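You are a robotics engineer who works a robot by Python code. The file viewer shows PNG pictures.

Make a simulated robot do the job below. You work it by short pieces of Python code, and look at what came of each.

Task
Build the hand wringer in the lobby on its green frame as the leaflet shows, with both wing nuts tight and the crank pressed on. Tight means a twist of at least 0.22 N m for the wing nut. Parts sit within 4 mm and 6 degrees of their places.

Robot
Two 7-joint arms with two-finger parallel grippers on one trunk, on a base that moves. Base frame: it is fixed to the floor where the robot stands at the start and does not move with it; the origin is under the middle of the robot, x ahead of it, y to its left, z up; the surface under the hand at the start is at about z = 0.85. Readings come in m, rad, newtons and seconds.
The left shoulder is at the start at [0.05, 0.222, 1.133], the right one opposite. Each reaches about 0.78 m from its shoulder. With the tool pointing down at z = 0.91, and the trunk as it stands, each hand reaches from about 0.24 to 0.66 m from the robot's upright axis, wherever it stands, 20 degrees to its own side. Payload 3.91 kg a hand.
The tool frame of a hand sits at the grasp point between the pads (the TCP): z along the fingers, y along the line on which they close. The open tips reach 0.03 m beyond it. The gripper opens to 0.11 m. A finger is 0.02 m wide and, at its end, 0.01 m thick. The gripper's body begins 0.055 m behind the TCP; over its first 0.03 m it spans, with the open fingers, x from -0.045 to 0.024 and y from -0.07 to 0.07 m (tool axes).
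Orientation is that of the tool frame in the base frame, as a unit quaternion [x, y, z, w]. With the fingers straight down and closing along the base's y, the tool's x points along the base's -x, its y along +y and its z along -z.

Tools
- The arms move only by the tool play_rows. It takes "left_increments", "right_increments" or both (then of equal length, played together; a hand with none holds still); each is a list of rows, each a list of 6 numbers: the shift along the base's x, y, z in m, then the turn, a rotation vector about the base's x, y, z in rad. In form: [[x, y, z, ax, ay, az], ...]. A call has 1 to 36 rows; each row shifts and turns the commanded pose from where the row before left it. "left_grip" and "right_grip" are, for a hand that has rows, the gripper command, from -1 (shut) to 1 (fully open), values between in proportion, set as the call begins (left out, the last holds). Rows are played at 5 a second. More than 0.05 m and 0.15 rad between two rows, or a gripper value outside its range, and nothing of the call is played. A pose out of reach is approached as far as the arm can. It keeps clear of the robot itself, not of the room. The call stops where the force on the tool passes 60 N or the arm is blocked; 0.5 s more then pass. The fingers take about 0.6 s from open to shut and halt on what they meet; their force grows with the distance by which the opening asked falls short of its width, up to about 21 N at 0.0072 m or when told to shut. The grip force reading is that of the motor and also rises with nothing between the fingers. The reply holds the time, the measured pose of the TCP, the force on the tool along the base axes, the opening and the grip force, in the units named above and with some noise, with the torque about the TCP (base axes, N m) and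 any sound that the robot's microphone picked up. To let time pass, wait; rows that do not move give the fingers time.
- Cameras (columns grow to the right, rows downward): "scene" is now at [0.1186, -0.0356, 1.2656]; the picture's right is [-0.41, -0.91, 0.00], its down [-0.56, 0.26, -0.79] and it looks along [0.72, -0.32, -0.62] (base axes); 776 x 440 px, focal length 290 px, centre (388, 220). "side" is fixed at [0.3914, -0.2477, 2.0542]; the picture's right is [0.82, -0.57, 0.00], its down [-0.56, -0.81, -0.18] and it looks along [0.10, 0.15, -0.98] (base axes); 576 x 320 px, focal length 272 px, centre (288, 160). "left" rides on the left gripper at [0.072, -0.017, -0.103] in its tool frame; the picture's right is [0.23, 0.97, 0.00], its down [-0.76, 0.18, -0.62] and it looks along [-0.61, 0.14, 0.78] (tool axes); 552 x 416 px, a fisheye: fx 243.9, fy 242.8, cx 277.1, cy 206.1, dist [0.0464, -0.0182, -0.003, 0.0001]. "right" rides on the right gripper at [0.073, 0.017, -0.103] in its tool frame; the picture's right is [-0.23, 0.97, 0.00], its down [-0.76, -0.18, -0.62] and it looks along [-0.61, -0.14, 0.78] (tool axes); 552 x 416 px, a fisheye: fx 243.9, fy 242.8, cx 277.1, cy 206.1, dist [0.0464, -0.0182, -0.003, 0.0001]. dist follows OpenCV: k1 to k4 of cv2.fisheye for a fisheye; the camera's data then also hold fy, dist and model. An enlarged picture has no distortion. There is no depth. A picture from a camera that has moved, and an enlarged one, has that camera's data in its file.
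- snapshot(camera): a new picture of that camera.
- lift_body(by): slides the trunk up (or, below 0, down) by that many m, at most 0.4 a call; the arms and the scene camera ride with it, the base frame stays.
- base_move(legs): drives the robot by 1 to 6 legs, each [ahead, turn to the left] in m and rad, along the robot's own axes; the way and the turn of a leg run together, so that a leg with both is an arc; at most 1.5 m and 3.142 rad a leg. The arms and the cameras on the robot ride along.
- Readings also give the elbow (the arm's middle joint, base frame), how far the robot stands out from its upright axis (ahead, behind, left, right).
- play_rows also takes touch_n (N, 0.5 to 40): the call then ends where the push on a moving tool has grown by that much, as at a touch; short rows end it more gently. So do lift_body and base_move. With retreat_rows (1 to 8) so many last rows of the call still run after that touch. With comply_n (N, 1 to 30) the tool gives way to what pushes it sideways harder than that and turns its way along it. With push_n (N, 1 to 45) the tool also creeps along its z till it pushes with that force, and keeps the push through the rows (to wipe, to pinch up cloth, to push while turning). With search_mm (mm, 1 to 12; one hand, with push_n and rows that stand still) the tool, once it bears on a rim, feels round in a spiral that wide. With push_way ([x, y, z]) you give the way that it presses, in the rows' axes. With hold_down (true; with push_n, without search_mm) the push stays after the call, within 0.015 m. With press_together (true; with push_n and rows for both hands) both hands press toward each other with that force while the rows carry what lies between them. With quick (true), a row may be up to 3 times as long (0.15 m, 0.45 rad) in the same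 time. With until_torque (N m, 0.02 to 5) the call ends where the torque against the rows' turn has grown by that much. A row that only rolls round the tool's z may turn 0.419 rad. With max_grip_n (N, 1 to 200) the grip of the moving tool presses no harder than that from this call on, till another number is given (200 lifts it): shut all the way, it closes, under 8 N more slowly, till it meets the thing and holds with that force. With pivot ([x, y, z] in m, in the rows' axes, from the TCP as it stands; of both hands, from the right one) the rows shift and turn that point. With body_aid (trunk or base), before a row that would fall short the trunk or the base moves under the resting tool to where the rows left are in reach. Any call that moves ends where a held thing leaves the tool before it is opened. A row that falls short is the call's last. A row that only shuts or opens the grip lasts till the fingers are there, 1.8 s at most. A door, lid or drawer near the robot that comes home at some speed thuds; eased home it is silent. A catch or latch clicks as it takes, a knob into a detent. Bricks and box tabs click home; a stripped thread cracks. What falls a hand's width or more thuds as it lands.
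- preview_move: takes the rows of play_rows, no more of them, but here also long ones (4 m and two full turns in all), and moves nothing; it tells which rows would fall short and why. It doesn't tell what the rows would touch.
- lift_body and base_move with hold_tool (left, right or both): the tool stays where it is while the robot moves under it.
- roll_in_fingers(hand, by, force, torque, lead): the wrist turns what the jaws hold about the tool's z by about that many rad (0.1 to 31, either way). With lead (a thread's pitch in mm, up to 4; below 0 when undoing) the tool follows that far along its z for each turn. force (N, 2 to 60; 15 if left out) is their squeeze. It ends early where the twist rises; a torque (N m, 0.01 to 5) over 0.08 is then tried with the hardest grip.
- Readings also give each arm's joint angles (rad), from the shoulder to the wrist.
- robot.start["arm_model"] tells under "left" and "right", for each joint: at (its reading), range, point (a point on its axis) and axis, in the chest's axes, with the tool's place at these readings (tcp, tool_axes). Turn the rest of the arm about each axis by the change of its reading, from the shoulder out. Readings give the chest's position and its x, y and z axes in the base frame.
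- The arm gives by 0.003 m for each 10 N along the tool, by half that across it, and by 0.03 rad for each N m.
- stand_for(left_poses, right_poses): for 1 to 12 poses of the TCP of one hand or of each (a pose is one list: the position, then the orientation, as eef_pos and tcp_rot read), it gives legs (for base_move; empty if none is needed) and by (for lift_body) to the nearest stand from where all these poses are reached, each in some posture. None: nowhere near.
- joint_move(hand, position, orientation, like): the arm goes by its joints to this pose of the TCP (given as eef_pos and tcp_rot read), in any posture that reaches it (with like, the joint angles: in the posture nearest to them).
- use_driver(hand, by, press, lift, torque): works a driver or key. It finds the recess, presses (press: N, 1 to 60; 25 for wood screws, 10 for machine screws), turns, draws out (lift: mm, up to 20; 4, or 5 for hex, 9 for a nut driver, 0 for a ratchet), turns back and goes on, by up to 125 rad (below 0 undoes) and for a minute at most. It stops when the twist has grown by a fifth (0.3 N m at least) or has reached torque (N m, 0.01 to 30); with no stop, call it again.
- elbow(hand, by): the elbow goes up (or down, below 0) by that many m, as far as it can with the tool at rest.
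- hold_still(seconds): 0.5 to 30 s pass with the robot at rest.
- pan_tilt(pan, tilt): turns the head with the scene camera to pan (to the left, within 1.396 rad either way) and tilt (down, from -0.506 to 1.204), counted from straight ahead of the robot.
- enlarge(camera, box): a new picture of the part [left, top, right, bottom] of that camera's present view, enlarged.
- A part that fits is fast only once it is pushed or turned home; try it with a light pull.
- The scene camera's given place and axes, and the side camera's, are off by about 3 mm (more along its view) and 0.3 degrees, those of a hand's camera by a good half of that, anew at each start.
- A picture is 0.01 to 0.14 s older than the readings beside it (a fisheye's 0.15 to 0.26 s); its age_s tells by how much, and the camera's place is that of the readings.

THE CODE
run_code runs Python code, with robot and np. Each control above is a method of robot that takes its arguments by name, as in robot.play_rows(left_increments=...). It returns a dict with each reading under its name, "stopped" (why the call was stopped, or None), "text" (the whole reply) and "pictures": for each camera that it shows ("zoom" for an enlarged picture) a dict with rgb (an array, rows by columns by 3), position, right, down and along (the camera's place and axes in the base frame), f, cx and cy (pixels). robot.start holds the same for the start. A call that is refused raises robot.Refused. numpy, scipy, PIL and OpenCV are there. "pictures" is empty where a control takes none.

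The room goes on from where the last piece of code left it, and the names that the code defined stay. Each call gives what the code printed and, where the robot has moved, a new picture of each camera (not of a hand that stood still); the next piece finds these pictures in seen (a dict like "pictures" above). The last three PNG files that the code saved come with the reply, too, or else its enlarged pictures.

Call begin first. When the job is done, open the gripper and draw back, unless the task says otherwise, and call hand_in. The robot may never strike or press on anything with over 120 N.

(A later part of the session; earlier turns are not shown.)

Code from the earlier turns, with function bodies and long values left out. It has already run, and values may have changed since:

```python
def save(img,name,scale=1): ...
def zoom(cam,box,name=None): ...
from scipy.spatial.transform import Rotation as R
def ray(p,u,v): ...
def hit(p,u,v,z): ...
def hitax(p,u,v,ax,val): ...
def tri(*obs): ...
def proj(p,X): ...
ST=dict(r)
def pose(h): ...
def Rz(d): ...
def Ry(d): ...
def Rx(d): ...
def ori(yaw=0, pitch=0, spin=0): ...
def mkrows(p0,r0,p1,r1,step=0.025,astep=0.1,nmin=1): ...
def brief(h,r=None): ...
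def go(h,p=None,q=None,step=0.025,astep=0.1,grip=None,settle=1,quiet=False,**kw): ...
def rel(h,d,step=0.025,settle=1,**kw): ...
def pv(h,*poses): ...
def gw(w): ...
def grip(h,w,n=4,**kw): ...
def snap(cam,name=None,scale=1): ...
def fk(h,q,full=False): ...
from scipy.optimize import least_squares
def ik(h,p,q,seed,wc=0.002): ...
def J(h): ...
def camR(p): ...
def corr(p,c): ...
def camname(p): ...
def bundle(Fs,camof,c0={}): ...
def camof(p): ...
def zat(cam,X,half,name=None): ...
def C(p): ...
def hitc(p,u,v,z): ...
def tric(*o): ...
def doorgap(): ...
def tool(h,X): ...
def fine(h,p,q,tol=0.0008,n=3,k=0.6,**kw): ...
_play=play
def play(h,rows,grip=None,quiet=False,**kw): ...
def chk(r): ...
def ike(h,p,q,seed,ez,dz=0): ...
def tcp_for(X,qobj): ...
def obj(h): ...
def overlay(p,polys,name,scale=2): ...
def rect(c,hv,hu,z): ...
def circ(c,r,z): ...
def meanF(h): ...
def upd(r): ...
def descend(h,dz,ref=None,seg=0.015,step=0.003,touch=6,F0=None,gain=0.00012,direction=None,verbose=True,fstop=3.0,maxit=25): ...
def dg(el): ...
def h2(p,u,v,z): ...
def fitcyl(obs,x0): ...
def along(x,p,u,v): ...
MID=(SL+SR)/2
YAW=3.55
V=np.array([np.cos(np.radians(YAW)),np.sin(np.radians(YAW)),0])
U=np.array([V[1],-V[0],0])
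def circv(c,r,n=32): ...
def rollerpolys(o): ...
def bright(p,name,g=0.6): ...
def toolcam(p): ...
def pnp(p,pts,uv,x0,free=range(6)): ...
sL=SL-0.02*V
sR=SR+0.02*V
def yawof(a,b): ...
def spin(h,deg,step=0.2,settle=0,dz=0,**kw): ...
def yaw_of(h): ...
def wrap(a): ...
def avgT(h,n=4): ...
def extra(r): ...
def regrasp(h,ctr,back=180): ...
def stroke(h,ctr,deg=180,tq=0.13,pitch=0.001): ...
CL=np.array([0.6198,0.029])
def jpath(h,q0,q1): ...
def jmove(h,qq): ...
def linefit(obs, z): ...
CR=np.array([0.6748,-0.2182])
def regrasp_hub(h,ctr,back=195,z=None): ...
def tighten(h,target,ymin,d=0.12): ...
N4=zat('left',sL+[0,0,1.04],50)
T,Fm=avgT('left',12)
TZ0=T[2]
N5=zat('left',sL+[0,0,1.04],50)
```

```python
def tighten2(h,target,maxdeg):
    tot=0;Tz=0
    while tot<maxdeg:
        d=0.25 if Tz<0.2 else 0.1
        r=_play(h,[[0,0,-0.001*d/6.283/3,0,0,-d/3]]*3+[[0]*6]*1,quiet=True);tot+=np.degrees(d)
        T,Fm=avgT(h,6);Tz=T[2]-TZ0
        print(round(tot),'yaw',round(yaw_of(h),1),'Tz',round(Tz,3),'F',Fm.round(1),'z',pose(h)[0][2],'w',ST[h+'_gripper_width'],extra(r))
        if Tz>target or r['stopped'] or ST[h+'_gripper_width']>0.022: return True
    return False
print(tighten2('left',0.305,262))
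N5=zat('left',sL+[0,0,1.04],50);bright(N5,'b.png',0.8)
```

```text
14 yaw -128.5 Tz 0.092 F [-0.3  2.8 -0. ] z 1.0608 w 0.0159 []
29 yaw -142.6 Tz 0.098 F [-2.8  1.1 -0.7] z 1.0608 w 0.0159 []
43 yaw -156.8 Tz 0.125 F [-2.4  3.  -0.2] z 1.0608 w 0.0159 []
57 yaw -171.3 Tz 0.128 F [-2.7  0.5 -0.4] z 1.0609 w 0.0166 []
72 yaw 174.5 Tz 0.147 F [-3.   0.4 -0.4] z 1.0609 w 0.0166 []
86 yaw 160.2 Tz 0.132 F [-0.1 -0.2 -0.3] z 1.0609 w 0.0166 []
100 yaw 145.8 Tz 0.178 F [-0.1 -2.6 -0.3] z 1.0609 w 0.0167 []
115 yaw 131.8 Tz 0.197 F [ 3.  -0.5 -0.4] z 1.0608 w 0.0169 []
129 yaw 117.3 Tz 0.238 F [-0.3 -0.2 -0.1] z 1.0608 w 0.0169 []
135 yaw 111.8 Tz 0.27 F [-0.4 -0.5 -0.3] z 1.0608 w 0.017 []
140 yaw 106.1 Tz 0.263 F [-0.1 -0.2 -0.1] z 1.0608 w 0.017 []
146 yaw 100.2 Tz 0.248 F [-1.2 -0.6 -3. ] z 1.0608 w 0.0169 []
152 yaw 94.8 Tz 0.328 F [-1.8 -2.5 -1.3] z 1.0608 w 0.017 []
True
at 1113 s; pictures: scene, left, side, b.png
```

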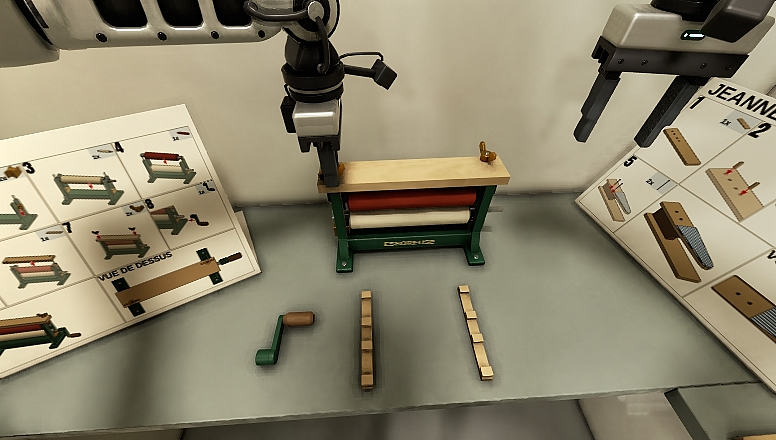

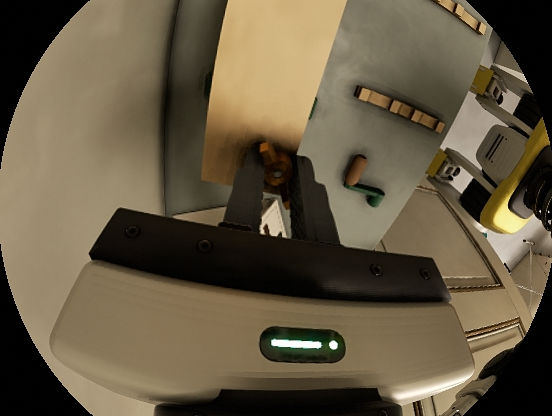

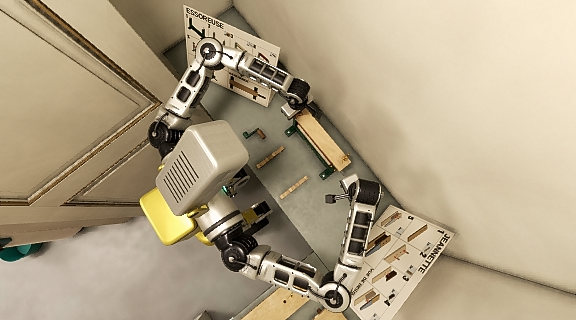

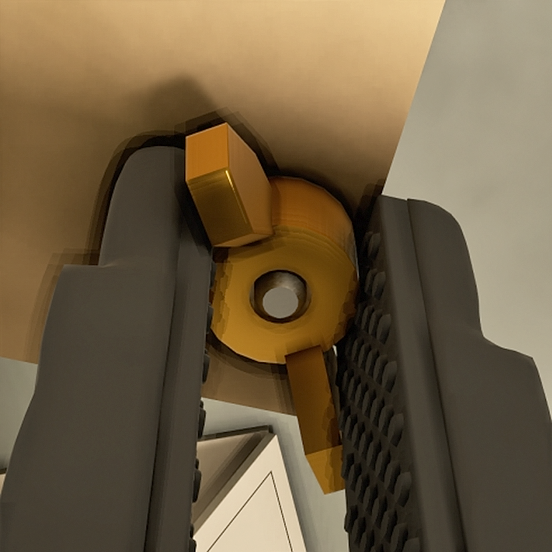

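```python
import inspect
print(pose('left'), pose('right'))
```

```text
(array([0.6207, 0.0281, 1.0608]), Rotation.from_matrix(array([[ 0.0834, -0.9965, -0.0041],
                            [-0.9965, -0.0834, -0.0044],
                            [ 0.0041,  0.0044, -1.    ]]))) (array([ 0.5818, -0.3286,  1.15  ]), Rotation.from_matrix(array([[-0.9852,  0.1714,  0.0005],
                            [ 0.1714,  0.9852,  0.006 ],
                            [ 0.0005,  0.006 , -1.    ]])))
at 1113 s; pictures: none, as the robot has not moved
```

```python
T,Fm=avgT('left',10);print('now',T[2]-TZ0,Fm)
tighten2('left',0.305,10)
T,Fm=avgT('left',10);print('held',T[2]-TZ0,Fm)
```

```text
now 0.20833333333333331 [-1.57 -2.36 -0.97]
14 yaw 80.3 Tz 0.357 F [-1.6 -0.7 -1.7] z 1.0609 w 0.0171 []
held 0.22233333333333333 [-1.32 -0.1  -1.92]
at 1121 s; pictures: scene, left, side
```

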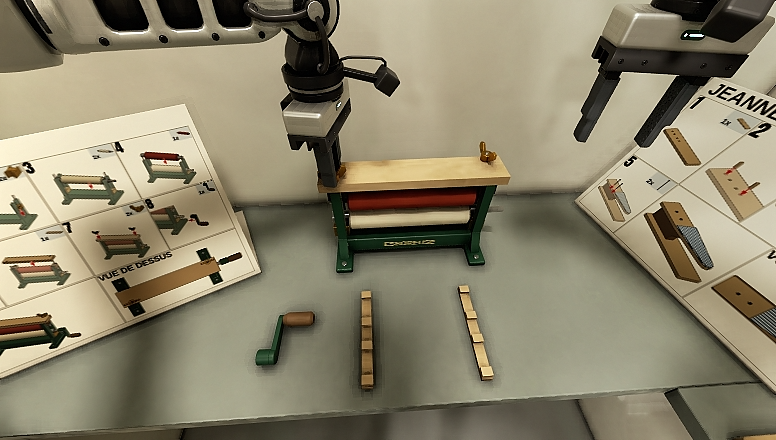

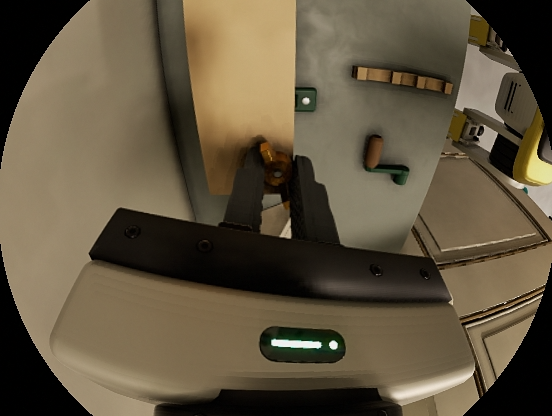

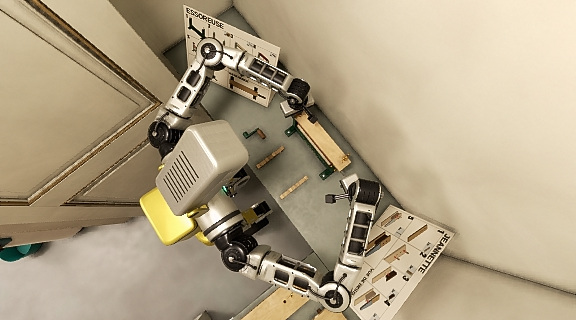

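```python
play('left',[[0,0,0,0,0,0.03]]*1+[[0]*6]*2)
print(avgT('left',3))
grip('left',0.06)
rel('left',[0,0,0.07],step=0.012)
go('left',[0.60,0.06,1.17],ori(60))
print(doorgap())
p=zat('scene',[0.43,0.10,0.86],60,'crank1.png')
```

```text
left t 1121.9 p [0.6207 0.0281 1.0609] z [-0.002 -0.004 -1.   ] y [-0.989  0.145  0.001] F [-1.1  0.7 -1.1] T [-0.02 -0.03  0.01] w 0.0166 g 20.9 elb [0.46 0.27 1.27] STOP: None
(array([0.0133, 0.03  , 0.08  ]), array([-1.3   ,  0.4667,  0.    ]))
left t 1124.6 p [0.6197 0.0287 1.0615] z [-0.003 -0.008 -1.   ] y [-0.99   0.142  0.002] F [ 0.4 -0.4  0.9] T [0.01 0.03 0.02] w 0.0597 g 0.1 elb [0.46 0.27 1.27] STOP: None
left t 1126.2 p [0.6202 0.029  1.1314] z [-0.003 -0.008 -1.   ] y [-0.99   0.142  0.002] F [ 1.  -0.6  0.2] T [0. 0. 0.] w 0.0597 g 0.0 elb [0.46 0.26 1.3 ] STOP: None
left t 1127.4 p [0.6016 0.0616 1.1713] z [ 0.004 -0.002 -1.   ] y [-0.865  0.501 -0.004] F [ 0.8 -0.1 -0.7] T [0.   0.02 0.01] w 0.0597 g 0.0 elb [0.44 0.3  1.31] STOP: None
0.145
at 1127 s; pictures: scene, left, side, crank1.png
```

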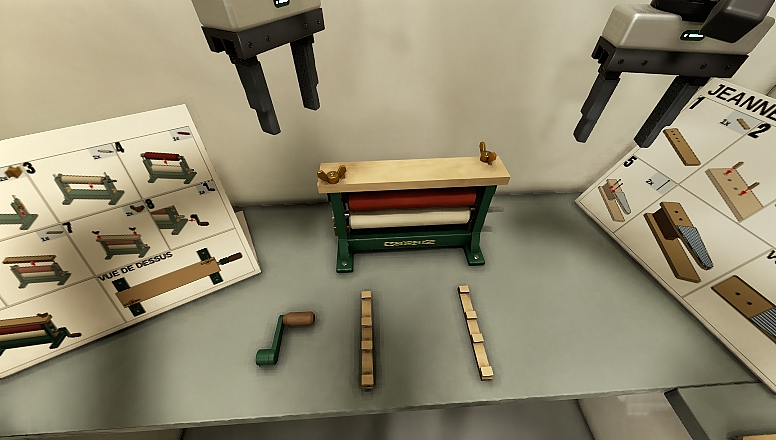

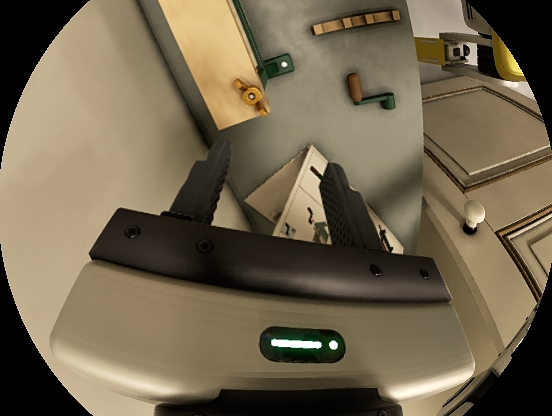

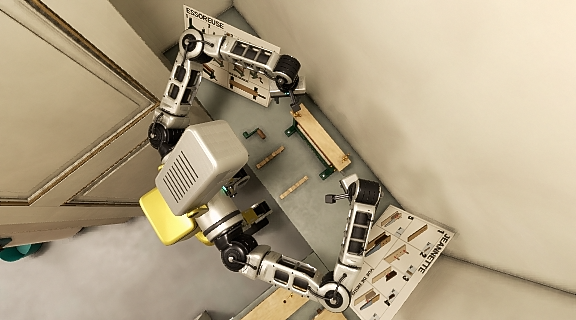

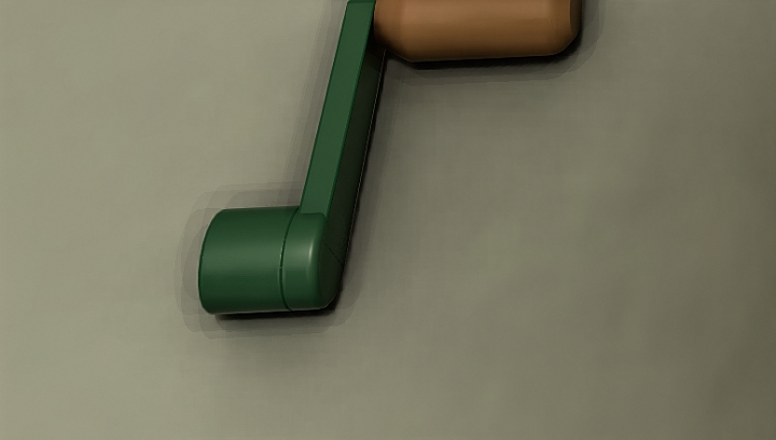

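```python
pc=zat('scene',[0.44,0.10,0.86],50,'crank1.png')
pl=zoom('scene',[100,190,240,330],'leaf8.png')
pl2=zoom('scene',[0,270,140,380],'leaffinal.png')
```

```text
at 1127 s; pictures: crank1.png, leaf8.png, leaffinal.png
```

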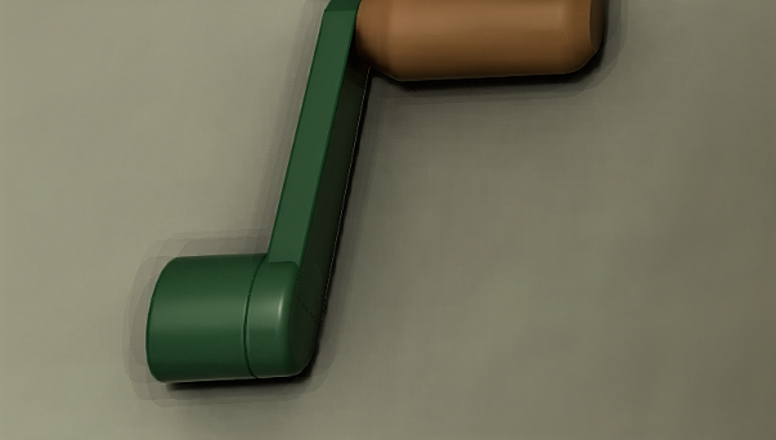

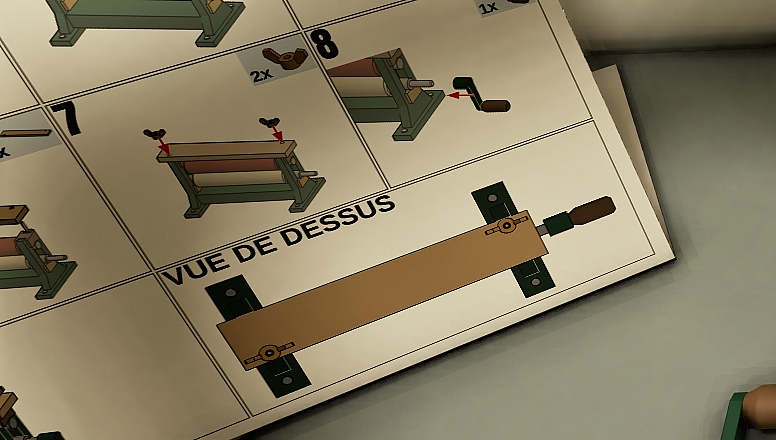

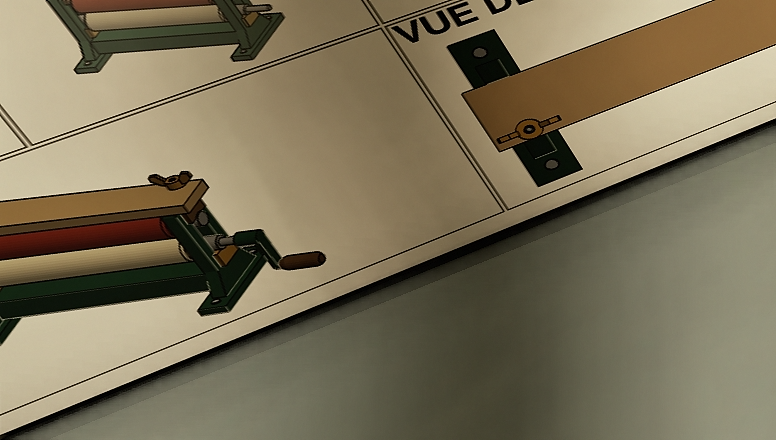

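```python
print(J('right'), J('left'))
print([ (j['range']) for j in robot.start['arm_model']['right']['joints']] if 'joints' in robot.start['arm_model']['right'] else robot.start['arm_model']['right'])
```

```text
[ 1.936  0.953 -1.55   1.691  1.831 -1.854  0.948] [ 2.051  0.504 -1.669  1.524 -1.161  1.723 -1.061]
{'at': [-0.18972, 2.32984, 0.71157, 1.5879, -0.77178, 1.88688, -2.6344], 'range': [[-1.15192, 2.96706], [-0.40143, 2.56563], [-2.56563, 2.56563], [0.03491, 2.51327], [-2.86234, 2.86234], [-2.00713, 2.00713], [-3.00197, 3.00197]], 'point': [[0.05, -0.1578, 0.0], [0.05, -0.2222, 0.0], [0.0616, -0.287, 0.0603], [0.1053, -0.4292, 0.2076], [0.1847, -0.401, 0.2499], [0.3475, -0.3106, 0.3107], [0.3475, -0.3106, 0.2557]], 'axis': [[0.0, -1.0, 0.0], [-0.982, 0.0, 0.1886], [0.1298, -0.7255, 0.6759], [-0.5376, 0.5212, 0.6628], [0.8308, 0.4617, 0.3108], [-0.4857, 0.8741, -0.0001], [0.0001, 0.0, -1.0]], 'slides': [False, False, False, False, False, False, False], 'tcp': [0.3475, -0.3106, 0.1207], 'tool_axes': [[-1.0, 0.0, -0.0001], [0.0, 1.0, 0.0], [0.0001, 0.0, -1.0]]}
at 1127 s; pictures: none, as the robot has not moved
```

```python
qS=ori(YAW-90,-30)
HUBF=MID+U*0.168 if len(MID)==3 else None
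print(MID,U,V)
XS=np.array([MID[0],MID[1],0.9315])+U*0.168
XC=np.array([0.405,0.13,0.862])
j0=J('right')
seeds={'flip':j0,'norm':np.array([j0[0],j0[1],j0[2],j0[3],j0[4]-np.pi,-j0[5],j0[6]-np.pi])}
for nm,s in seeds.items():
    print(nm)
    for X,ezs in ((XS+[0,-0.06,0.05],(1.1,1.2,1.3)),(XS,(1.05,1.12,1.2)),(np.array([0.45,-0.1,1.0]),(1.1,1.2)),(XC,(1.0,1.1,1.18))):
        for ez in ezs:
            x,e,el=ike('right',X,qS,s,ez);print('  ',X.round(3),ez,x.round(2),round(e,4),el.round(2))
pv('right',([0.60,-0.36,1.10],ori(-50,-15)),(XS+[0,-0.06,0.05],qS),(XS,qS),([0.55,-0.33,1.0],qS),([0.43,-0.1,0.98],qS),(XC+[0,0,0.08],qS),(XC,qS))
```

```text
[ 0.6475 -0.095   0.    ] [ 0.0619 -0.9981  0.    ] [0.9981 0.0619 0.    ]
flip
   [ 0.658 -0.323  0.982] 1.1 [ 1.09  0.84 -0.91  1.3   1.69 -1.61  1.88] 0.0 [ 0.39 -0.49  1.1 ]
   [ 0.658 -0.323  0.982] 1.2 [ 1.67  0.91 -1.87  1.3   2.22 -1.25  1.74] 0.0 [ 0.39 -0.5   1.2 ]
   [ 0.658 -0.323  0.982] 1.3 [ 2.03  0.72 -2.57  1.3   2.75 -1.05  1.46] 0.0 [ 0.41 -0.46  1.27]
   [ 0.658 -0.263  0.932] 1.05 [ 0.91  0.68 -0.76  1.35  1.49 -1.58  1.96] 0.0 [ 0.39 -0.45  1.05]
   [ 0.658 -0.263  0.932] 1.12 [ 1.24  0.82 -1.35  1.35  1.85 -1.29  1.93] 0.0 [ 0.4  -0.48  1.12]
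   [ 0.658 -0.263  0.932] 1.2 [ 1.67  0.78 -2.05  1.35  2.3  -1.02  1.77] 0.0 [ 0.42 -0.47  1.2 ]
   [ 0.45 -0.1   1.  ] 1.1 [ 1.15  0.78 -1.21  2.31  1.48 -1.29  2.96] 0.0 [ 0.4  -0.47  1.1 ]
   [ 0.45 -0.1   1.  ] 1.2 [ 1.65  0.81 -1.74  2.31  1.62 -0.93  2.97] 0.0 [ 0.41 -0.48  1.2 ]
   [0.405 0.13  0.862] 1.0 [ 0.64 -0.05 -1.32  1.73  0.71 -1.37  3.  ] 0.0002 [ 0.38 -0.24  0.95]
   [0.405 0.13  0.862] 1.1 [ 0.64 -0.05 -1.32  1.73  0.71 -1.37  3.  ] 0.0006 [ 0.38 -0.24  0.95]
   [0.405 0.13  0.862] 1.18 [ 0.64 -0.05 -1.32  1.73  0.72 -1.37  3.  ] 0.0009 [ 0.38 -0.24  0.95]
norm
   [ 0.658 -0.323  0.982] 1.1 [ 1.09  0.84 -0.9   1.3  -1.45  1.61 -1.26] 0.0 [ 0.39 -0.49  1.1 ]
   [ 0.658 -0.323  0.982] 1.2 [ 1.67  0.91 -1.87  1.3  -0.92  1.25 -1.41] 0.0 [ 0.39 -0.5   1.2 ]
   [ 0.658 -0.323  0.982] 1.3 [ 2.04  0.72 -2.57  1.3  -0.39  1.05 -1.68] 0.0 [ 0.41 -0.46  1.27]
   [ 0.658 -0.263  0.932] 1.05 [ 0.91  0.68 -0.76  1.35 -1.66  1.58 -1.18] 0.0 [ 0.39 -0.45  1.05]
   [ 0.658 -0.263  0.932] 1.12 [ 1.24  0.82 -1.35  1.35 -1.3   1.29 -1.21] 0.0 [ 0.4  -0.48  1.12]
   [ 0.658 -0.263  0.932] 1.2 [ 1.67  0.78 -2.05  1.35 -0.84  1.02 -1.38] 0.0 [ 0.42 -0.47  1.2 ]
   [ 0.45 -0.1   1.  ] 1.1 [ 1.15  0.78 -1.21  2.31 -1.67  1.29 -0.18] 0.0 [ 0.4  -0.47  1.1 ]
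   [ 0.45 -0.1   1.  ] 1.2 [ 1.65  0.81 -1.74  2.31 -1.52  0.93 -0.17] 0.0 [ 0.41 -0.48  1.2 ]
   [0.405 0.13  0.862] 1.0 [ 0.89 -0.02 -1.54  1.73 -2.27  1.18  0.06] 0.0 [ 0.43 -0.25  1.  ]
   [0.405 0.13  0.862] 1.1 [ 1.3  -0.07 -1.89  1.73 -2.07  0.83  0.34] 0.0 [ 0.48 -0.24  1.1 ]
   [0.405 0.13  0.862] 1.18 [ 1.59 -0.21 -2.13  1.73 -1.97  0.54  0.56] 0.0 [ 0.48 -0.2   1.18]
every row is in reach
at 1127 s; pictures: scene, side
```

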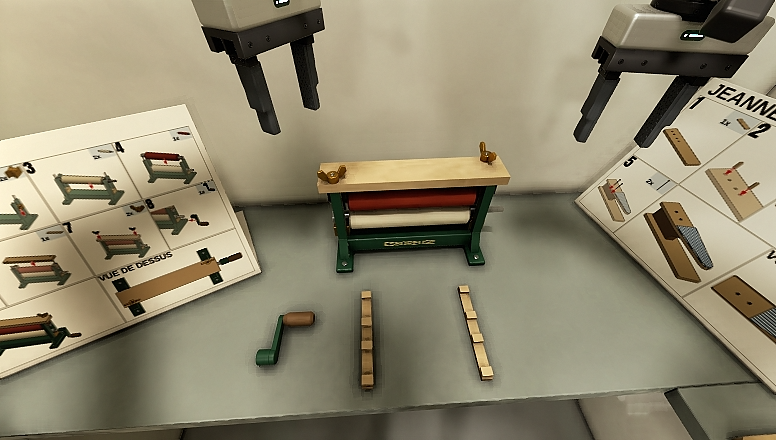

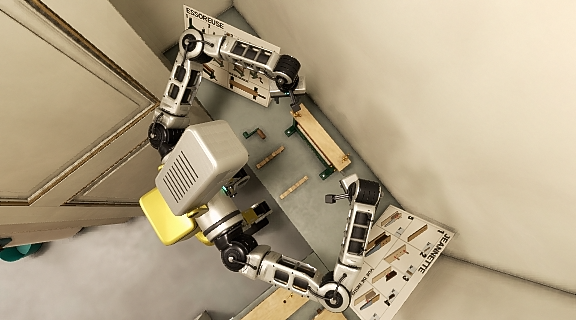

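```python
go('left',[0.52,0.04,1.13],ori(90));print(doorgap(),J('left'))
go('left',[0.48,0.07,1.04],ori(90));print(doorgap(),J('left'))
pv('left',([0.47,0.09,0.95],ori(90)),([0.47,0.09,0.882],ori(90)))
pa=zat('left',[0.44,0.10,0.862],70,'crL.png')
ps=zat('scene',[0.445,0.10,0.862],66,'crS.png')
```

```text
left t 1129.0 p [0.5186 0.0387 1.1287] z [ 0.     0.008 -1.   ] y [-1.     0.003  0.   ] F [-0.4  0.5 -0.3] T [0.   0.02 0.  ] w 0.0597 g 0.0 elb [0.43 0.31 1.32] STOP: None
0.129 [ 2.105  0.562 -1.737  1.909 -1.108  1.555 -0.267]
left t 1130.5 p [0.4787 0.0695 1.0417] z [ 0.    -0.003 -1.   ] y [-1.    -0.004  0.   ] F [-0.1  0.5  0.4] T [ 0.02  0.   -0.01] w 0.0597 g 0.0 elb [0.42 0.35 1.28] STOP: None
0.1 [ 2.     0.709 -1.862  2.201 -1.307  1.382 -0.145]
every row is in reach
at 1131 s; pictures: scene, left, side, crL.png, crS.png
```

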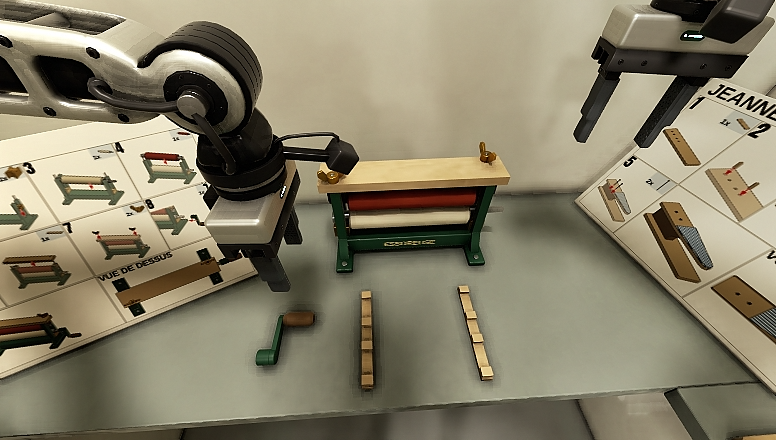

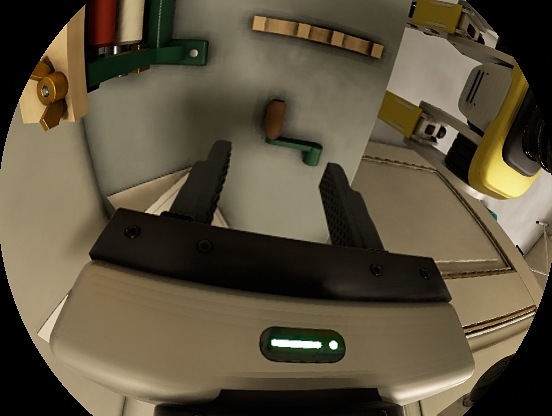

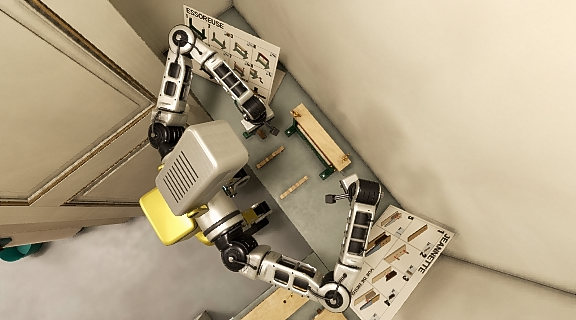

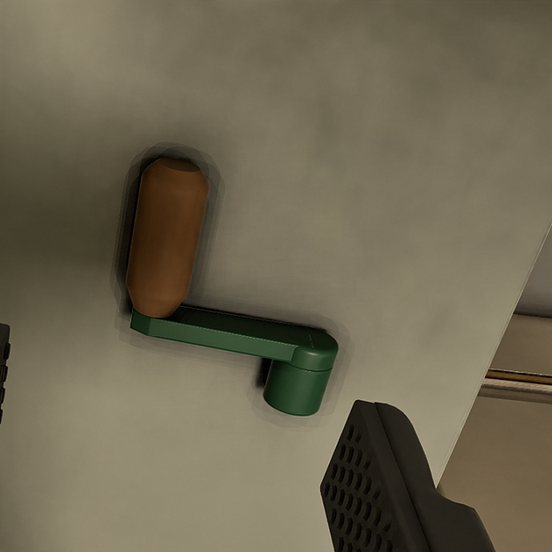

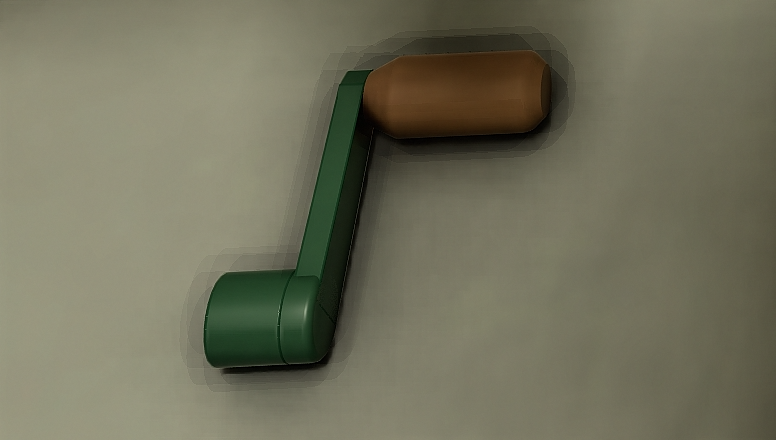

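```python
def fitc(obs,x0):
    # x: px (at y=0.1), z, yaw, r
    def f(x):
        a=np.array([np.sin(x[2]),-np.cos(x[2]),0]);c=np.array([x[0],0.1,x[1]]);res=[]
        for p,u,v in obs:
            o,d=ray(C(p),u,v);n=np.cross(d,a);n/=np.linalg.norm(n);res.append(abs((c-o)@n)-x[3])
        return np.array(res)
    s=least_squares(f,x0,x_scale=0.01);print(s.x,np.degrees(s.x[2]),(s.fun*1000).round(1));return s.x
hx=fitc([(ps,400,56),(ps,530,50),(ps,395,138),(ps,525,133),(pa,142,178),(pa,127,280),(pa,208,185),(pa,193,285)],[0.47,0.862,0,0.012])
bx=fitc([(ps,228,272),(ps,296,269),(ps,215,367),(ps,315,363),(pa,272,360),(pa,264,392),(pa,333,368),(pa,321,402)],[0.405,0.862,0,0.012])
print('handle end',tric((ps,546,92),(pa,178,165)))
print('arm top corners',hitc(ps,338,86,0.869),hitc(ps,363,85,0.869),hitc(ps,296,275,0.869),hitc(ps,320,275,0.869))
print(hitc(pa,148,336,0.869),hitc(pa,150,318,0.869),hitc(pa,293,362,0.869),hitc(pa,296,346,0.869))
print('bore top',hitc(ps,205,312,0.8735),hitc(pa,296,416,0.8735),'seam',hitc(ps,278,312,0.8735),hitc(pa,305,370,0.8735))
```

```text
[0.4755 0.8606 0.0607 0.0107] 3.4751601995125583 [ 0.3 -0.3 -0.4  0.4 -0.   0.  -0.7  0.7]
[0.4192 0.8599 0.0399 0.0108] 2.2871596439297432 [ 0.1  0.  -0.   0.1  0.2 -0.3  0.  -0.1]
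handle end (array([0.4777, 0.066 , 0.8583]), [0.0001, 0.0001])
arm top corners [0.4747 0.1198 0.869 ] [0.4749 0.1131 0.869 ] [0.4251 0.1175 0.869 ] [0.4251 0.1115 0.869 ]
[0.4755 0.1187 0.869 ] [0.4762 0.1123 0.869 ] [0.4243 0.1164 0.869 ] [0.4252 0.1105 0.869 ]
bore top [0.4148 0.1355 0.8735] [0.4178 0.1341 0.8735] seam [0.4147 0.1177 0.8735] [0.4205 0.1163 0.8735]
at 1131 s; pictures: none, as the robot has not moved
```

```python
go('left',[0.4758,0.094,0.97],ori(93));print(doorgap())
go('left',[0.4758,0.094,0.93],ori(93),settle=3);print(doorgap(),J('left'))
def cy(X,Y,r,n=32): return np.array([[X+r*np.cos(t),Y,r*np.sin(t)] for t in np.linspace(0,2*np.pi,n,endpoint=False)])
LA=0.057
def crankpolys(O,Q):
    ps_=[cy(0,0,0.011),cy(0,0,0.0057),cy(0,-0.018,0.011),cy(0,-0.026,0.009),cy(LA,-0.034,0.011),cy(LA,-0.067,0.011),cy(LA,-0.072,0.007)]
    for Y in (-0.018,-0.0245): ps_.append(np.array([[0.008,Y,0.007],[LA,Y,0.007],[LA,Y,-0.007],[0.008,Y,-0.007]]))
    return [(Q.apply(x)+O,'red') for x in ps_]
pa=zat('left',[0.455,0.105,0.861],85,'crL0.png')
ps=zat('scene',[0.445,0.10,0.862],66,'crS0.png')
Oc=np.array([0.4168,0.1358,0.861]);Qc=Rz(3)
overlay(pa,crankpolys(Oc,Qc),'crL.png',2);overlay(ps,crankpolys(Oc,Qc),'crS.png',1)
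```

```text
left t 1131.7 p [0.4787 0.0961 0.9692] z [-0.003 -0.003 -1.   ] y [-0.999 -0.048  0.003] F [-0.4  0.7  0.8] T [ 0.   -0.03  0.02] w 0.0597 g 0.0 elb [0.41 0.36 1.24] STOP: None
0.087
left t 1132.8 p [0.472  0.0922 0.931 ] z [-0.003 -0.    -1.   ] y [-0.999 -0.048  0.003] F [-0.9  0.2  0.8] T [-0.02 -0.02  0.  ] w 0.0597 g 0.1 elb [0.43 0.36 1.23] STOP: None
0.101 [ 1.787  0.735 -2.073  2.227 -1.658  1.19  -0.051]
at 1133 s; pictures: scene, left, side, crS0.png, crL.png, crS.png
```

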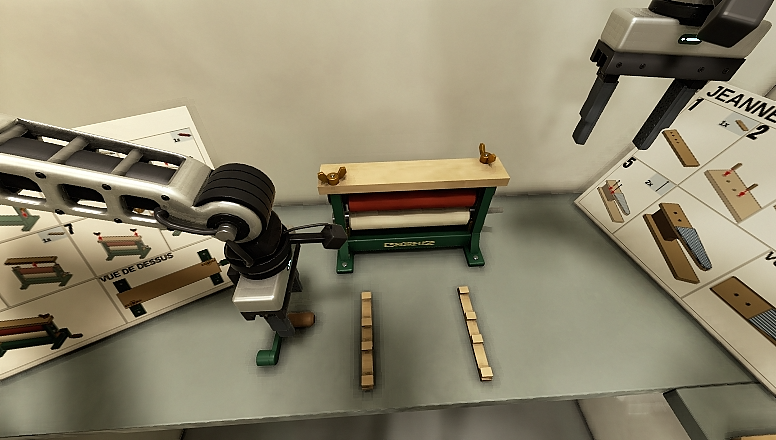

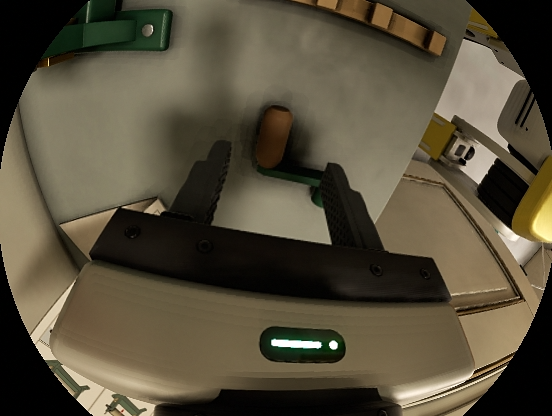

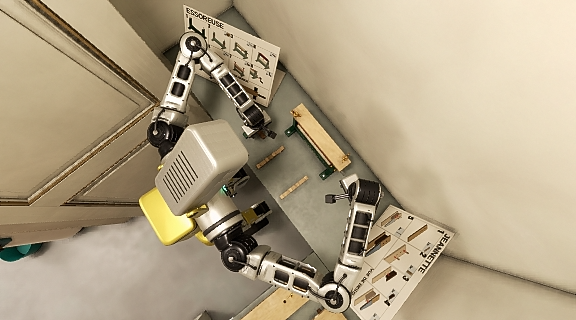

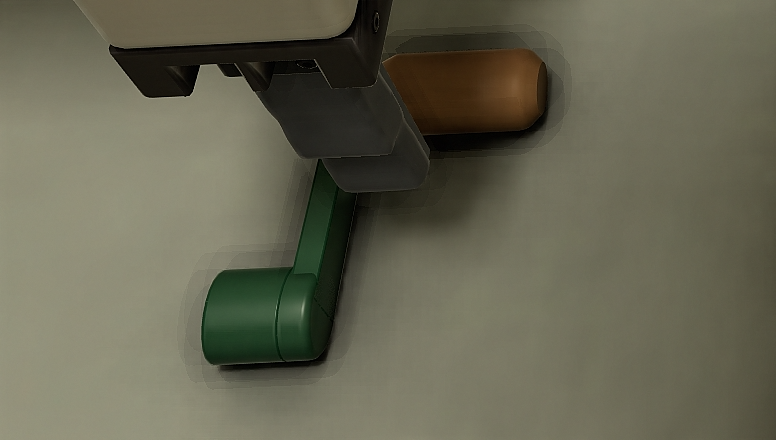

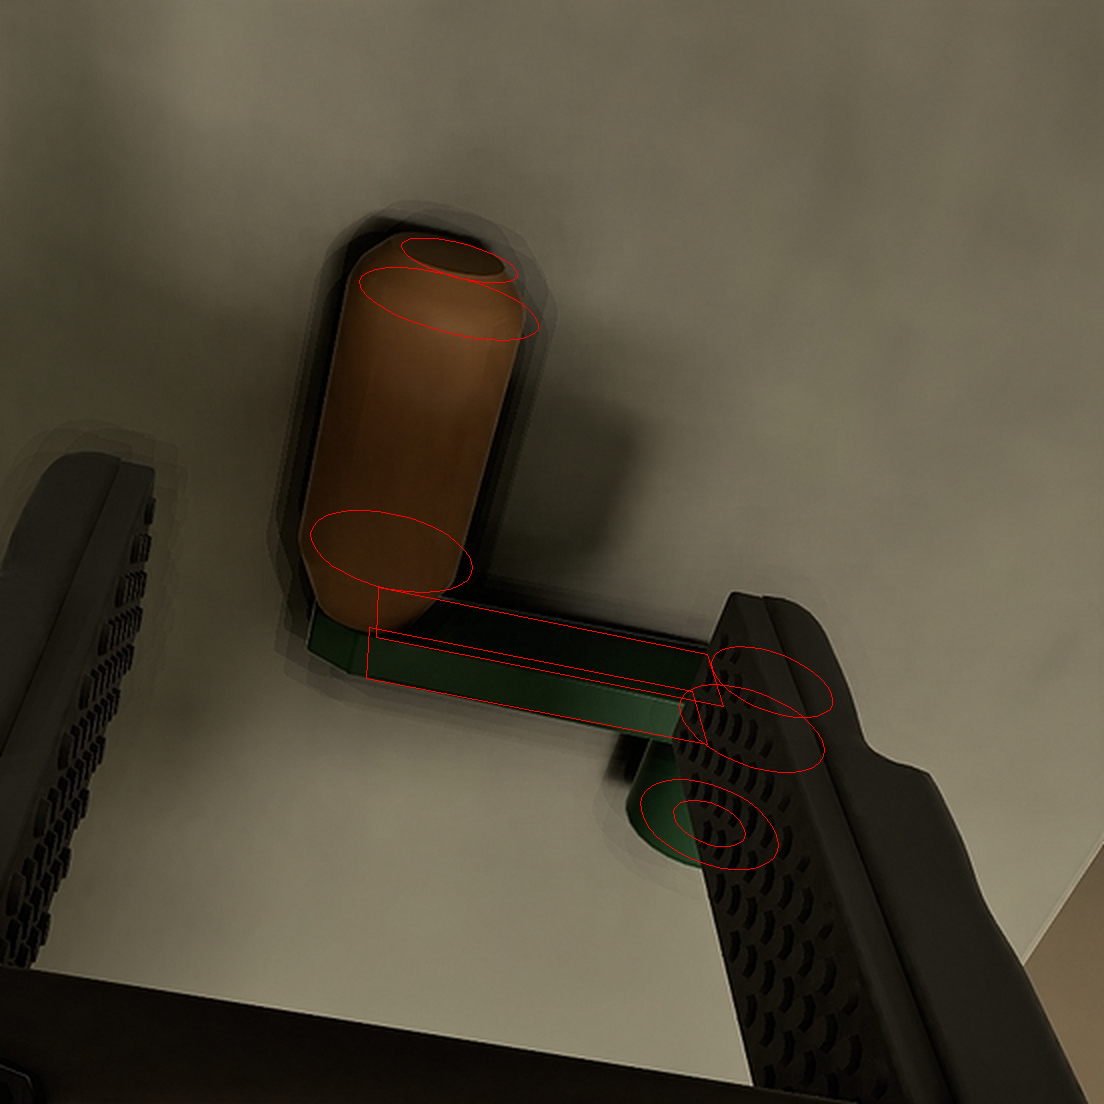

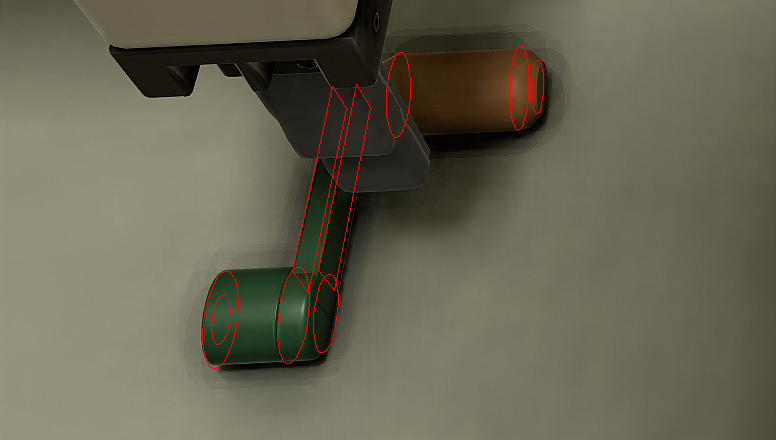

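```python
grip('left',0.045,n=3)
fine('left',[0.4775,0.0928,0.90],ori(93))
r=go('left',[0.4775,0.0928,0.8822],ori(93),step=0.004,settle=3,touch_n=5);print(doorgap())
p=pose('left')[0]
if abs(p[0]-0.4775)>0.0012 or p[2]>0.883: fine('left',[0.4775,0.0928,0.8822],ori(93),n=2,touch_n=5)
play('left',[[0]*6]*8,grip=-1,max_grip_n=200)
pa=zat('left',[0.455,0.105,0.861],110,'crL.png')
```

```text
left t 1134.0 p [0.472  0.0922 0.9311] z [-0.003 -0.    -1.   ] y [-0.998 -0.058  0.003] F [-0.1 -0.5 -0.6] T [-0.02 -0.02 -0.02] w 0.0446 g 0.0 elb [0.43 0.36 1.23] STOP: None
left t 1136.9 p [0.4777 0.0914 0.9009] z [ 0.003  0.    -1.   ] y [-0.999 -0.051 -0.003] F [-0.4  0.  -0.7] T [ 0.01  0.02 -0.01] w 0.0446 g 0.0 elb [0.43 0.35 1.21] STOP: None
left t 1138.7 p [0.4773 0.0947 0.8831] z [-0.004 -0.002 -1.   ] y [-0.999 -0.051  0.004] F [-0.7 -0.1 -0.6] T [ 0.03 -0.01  0.03] w 0.0446 g 0.0 elb [0.44 0.35 1.2 ] STOP: None
0.109
left t 1140.7 p [0.4788 0.093  0.881 ] z [-0.001  0.001 -1.   ] y [-0.998 -0.058  0.001] F [-1.1  0.  -0.9] T [-0.01 -0.02  0.01] w 0.0446 g 0.0 elb [0.44 0.35 1.2 ] STOP: None
left t 1142.7 p [0.4788 0.0931 0.881 ] z [-0.001  0.001 -1.   ] y [-0.998 -0.058  0.001] F [-0.3 -0.3 -0.5] T [-0.01 -0.02  0.  ] w 0.021 g 20.6 elb [0.44 0.35 1.2 ] STOP: None
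at 1143 s; pictures: scene, left, side, crL.png
```

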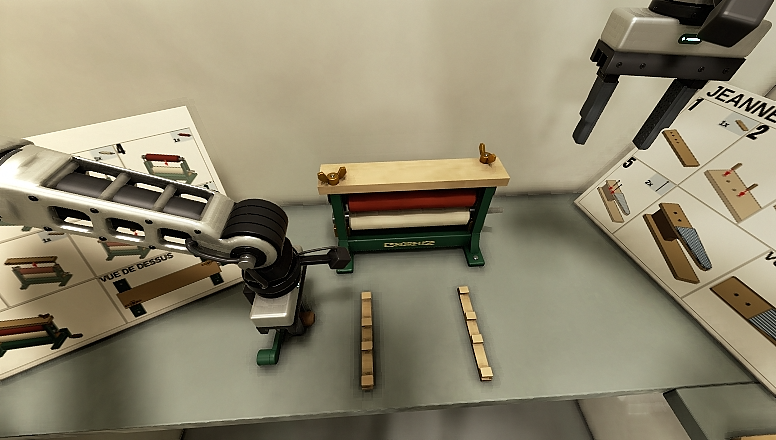

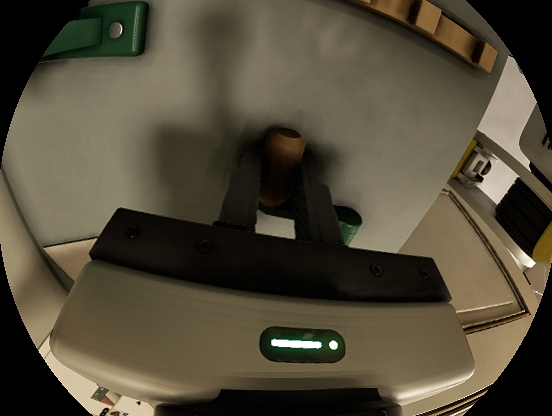

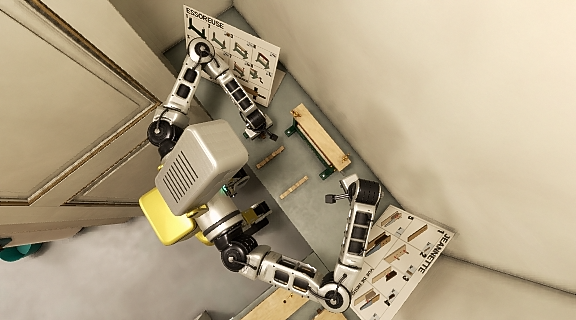

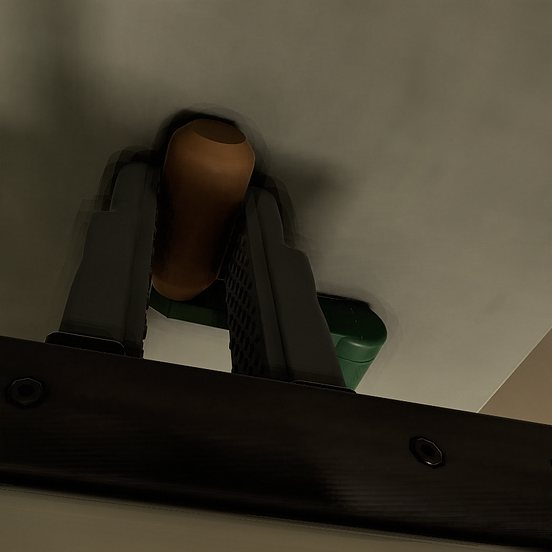

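```python
p,q=pose('left')
Oc=np.array([0.4788-0.057*np.cos(np.radians(3.3))-0.0457*np.sin(np.radians(3.3)),0.1355,0.861]);Qc=Rz(3.3)
OBL=q.inv().apply(Oc-p);OQL=q.inv()*Qc
def crankL():
    p,q=pose('left');return p+q.apply(OBL),q*OQL
rel('left',[0,0,0.012],step=0.003,settle=10)
pa=zat('left',[0.455,0.105,0.873],110,'crL0.png')
ps=zat('scene',[0.445,0.10,0.873],66,'crS0.png')
overlay(pa,crankpolys(*crankL()),'crL.png',2);overlay(ps,crankpolys(*crankL()),'crS.png',1)
# right hand's grasp in the crank's frame (X=arm, Y=-a, Z=n)
lean=np.radians(30)
fR=np.array([np.cos(lean),np.sin(lean),0]);xR=np.array([-np.sin(lean),np.cos(lean),0]);yR=np.cross(fR,xR)
QRc=R.from_matrix(np.c_[xR,yR,fR]);PRc=np.array([0,-0.014,0])-fR*0.014
def handover(O,Q):
    qL=Q*OQL.inv();pL=O-qL.apply(OBL)
    return (pL,qL),(O+Q.apply(PRc),Q*QRc)
jl=J('left');jr=J('right')
for psi in (30,50,70,90):
  for tilt in (30,45):
    Q0=Rz(psi);h=Q0.apply(fR);ax=np.cross([0,0,1],h);Q=R.from_rotvec(ax*np.radians(tilt))*Q0
    O=np.array([0.45,-0.10,0.97])
    (pL,qL),(pR,qR)=handover(O,Q)
    xl,el_,elb=ike('left',pL,qL,jl,1.15);xr,er,erb=ike('right',pR,qR,jr,1.1)
    print(psi,tilt,'L',xl.round(2),round(el_,4),elb.round(2),'R',xr.round(2),round(er,4),erb.round(2),'fR',qR.apply([0,0,1]).round(2),'fL',qL.apply([0,0,1]).round(2))
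```

```text
left t 1145.6 p [0.4783 0.0918 0.8942] z [-0.001  0.001 -1.   ] y [-0.998 -0.058  0.001] F [ 0.3  0.1 -0.8] T [-0.04 -0.04 -0.03] w 0.021 g 21.2 elb [0.43 0.35 1.21] STOP: None
30 30 L [ 1.44  0.35 -1.57  1.66 -1.31  1.18  0.19] 0.0 [0.48 0.25 1.15] R [ 0.83  1.17 -1.39  2.51  0.52 -0.51  2.13] 0.0099 [ 0.3  -0.54  1.1 ] fR [ 0.43  0.75 -0.5 ] fL [-0.25 -0.43 -0.87]
30 45 L [ 1.44  0.41 -1.69  1.61 -0.98  0.98 -0.12] 0.0 [0.48 0.27 1.15] R [ 1.01  1.01 -1.34  2.51  0.89 -0.93  2.05] 0.0107 [ 0.35 -0.52  1.1 ] fR [ 0.35  0.61 -0.71] fL [-0.36 -0.61 -0.71]
50 30 L [ 1.43  0.5  -1.57  1.87 -1.5   1.06  0.62] 0.0 [0.47 0.29 1.15] R [ 0.84  1.15 -1.26  2.36  1.51 -0.51  1.1 ] 0.0 [ 0.3  -0.54  1.1 ] fR [ 0.15  0.85 -0.5 ] fL [-0.09 -0.49 -0.87]
50 45 L [ 1.43  0.6  -1.7   1.88 -1.27  0.73  0.35] 0.0 [0.45 0.32 1.15] R [ 0.99  1.03 -1.24  2.39  1.33 -0.88  1.45] 0.0 [ 0.34 -0.52  1.1 ] fR [ 0.12  0.7  -0.71] fL [-0.12 -0.7  -0.71]
70 30 L [ 1.42  0.61 -1.59  2.09 -1.78  1.02  1.15] 0.0 [0.45 0.32 1.15] R [ 1.    1.03 -1.32  2.13  2.06 -0.79  0.5 ] 0.0 [ 0.34 -0.52  1.1 ] fR [-0.15  0.85 -0.5 ] fL [ 0.08 -0.49 -0.87]
70 45 L [ 1.42  0.74 -1.73  2.13 -1.84  0.63  1.09] 0.0 [0.43 0.35 1.15] R [ 1.06  0.94 -1.25  2.2   1.72 -1.    0.9 ] 0.0 [ 0.36 -0.51  1.1 ] fR [-0.12  0.7  -0.71] fL [ 0.12 -0.7  -0.71]
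90 30 L [ 1.42  0.65 -1.62  2.28 -2.06  1.11  1.71] 0.0 [0.44 0.33 1.15] R [ 1.12  0.85 -1.39  1.9   2.26 -1.11  0.21] 0.0 [ 0.39 -0.49  1.1 ] fR [-0.43  0.75 -0.5 ] fL [ 0.25 -0.43 -0.87]
90 45 L [ 1.42  0.78 -1.8   2.36 -2.45  0.8   1.89] 0.0 [0.42 0.36 1.15] R [ 1.13  0.8  -1.29  2.    1.94 -1.22  0.52] 0.0 [ 0.4  -0.48  1.1 ] fR [-0.35  0.61 -0.71] fL [ 0.35 -0.61 -0.71]
at 1146 s; pictures: scene, left, side, crS0.png, crL.png, crS.png
```

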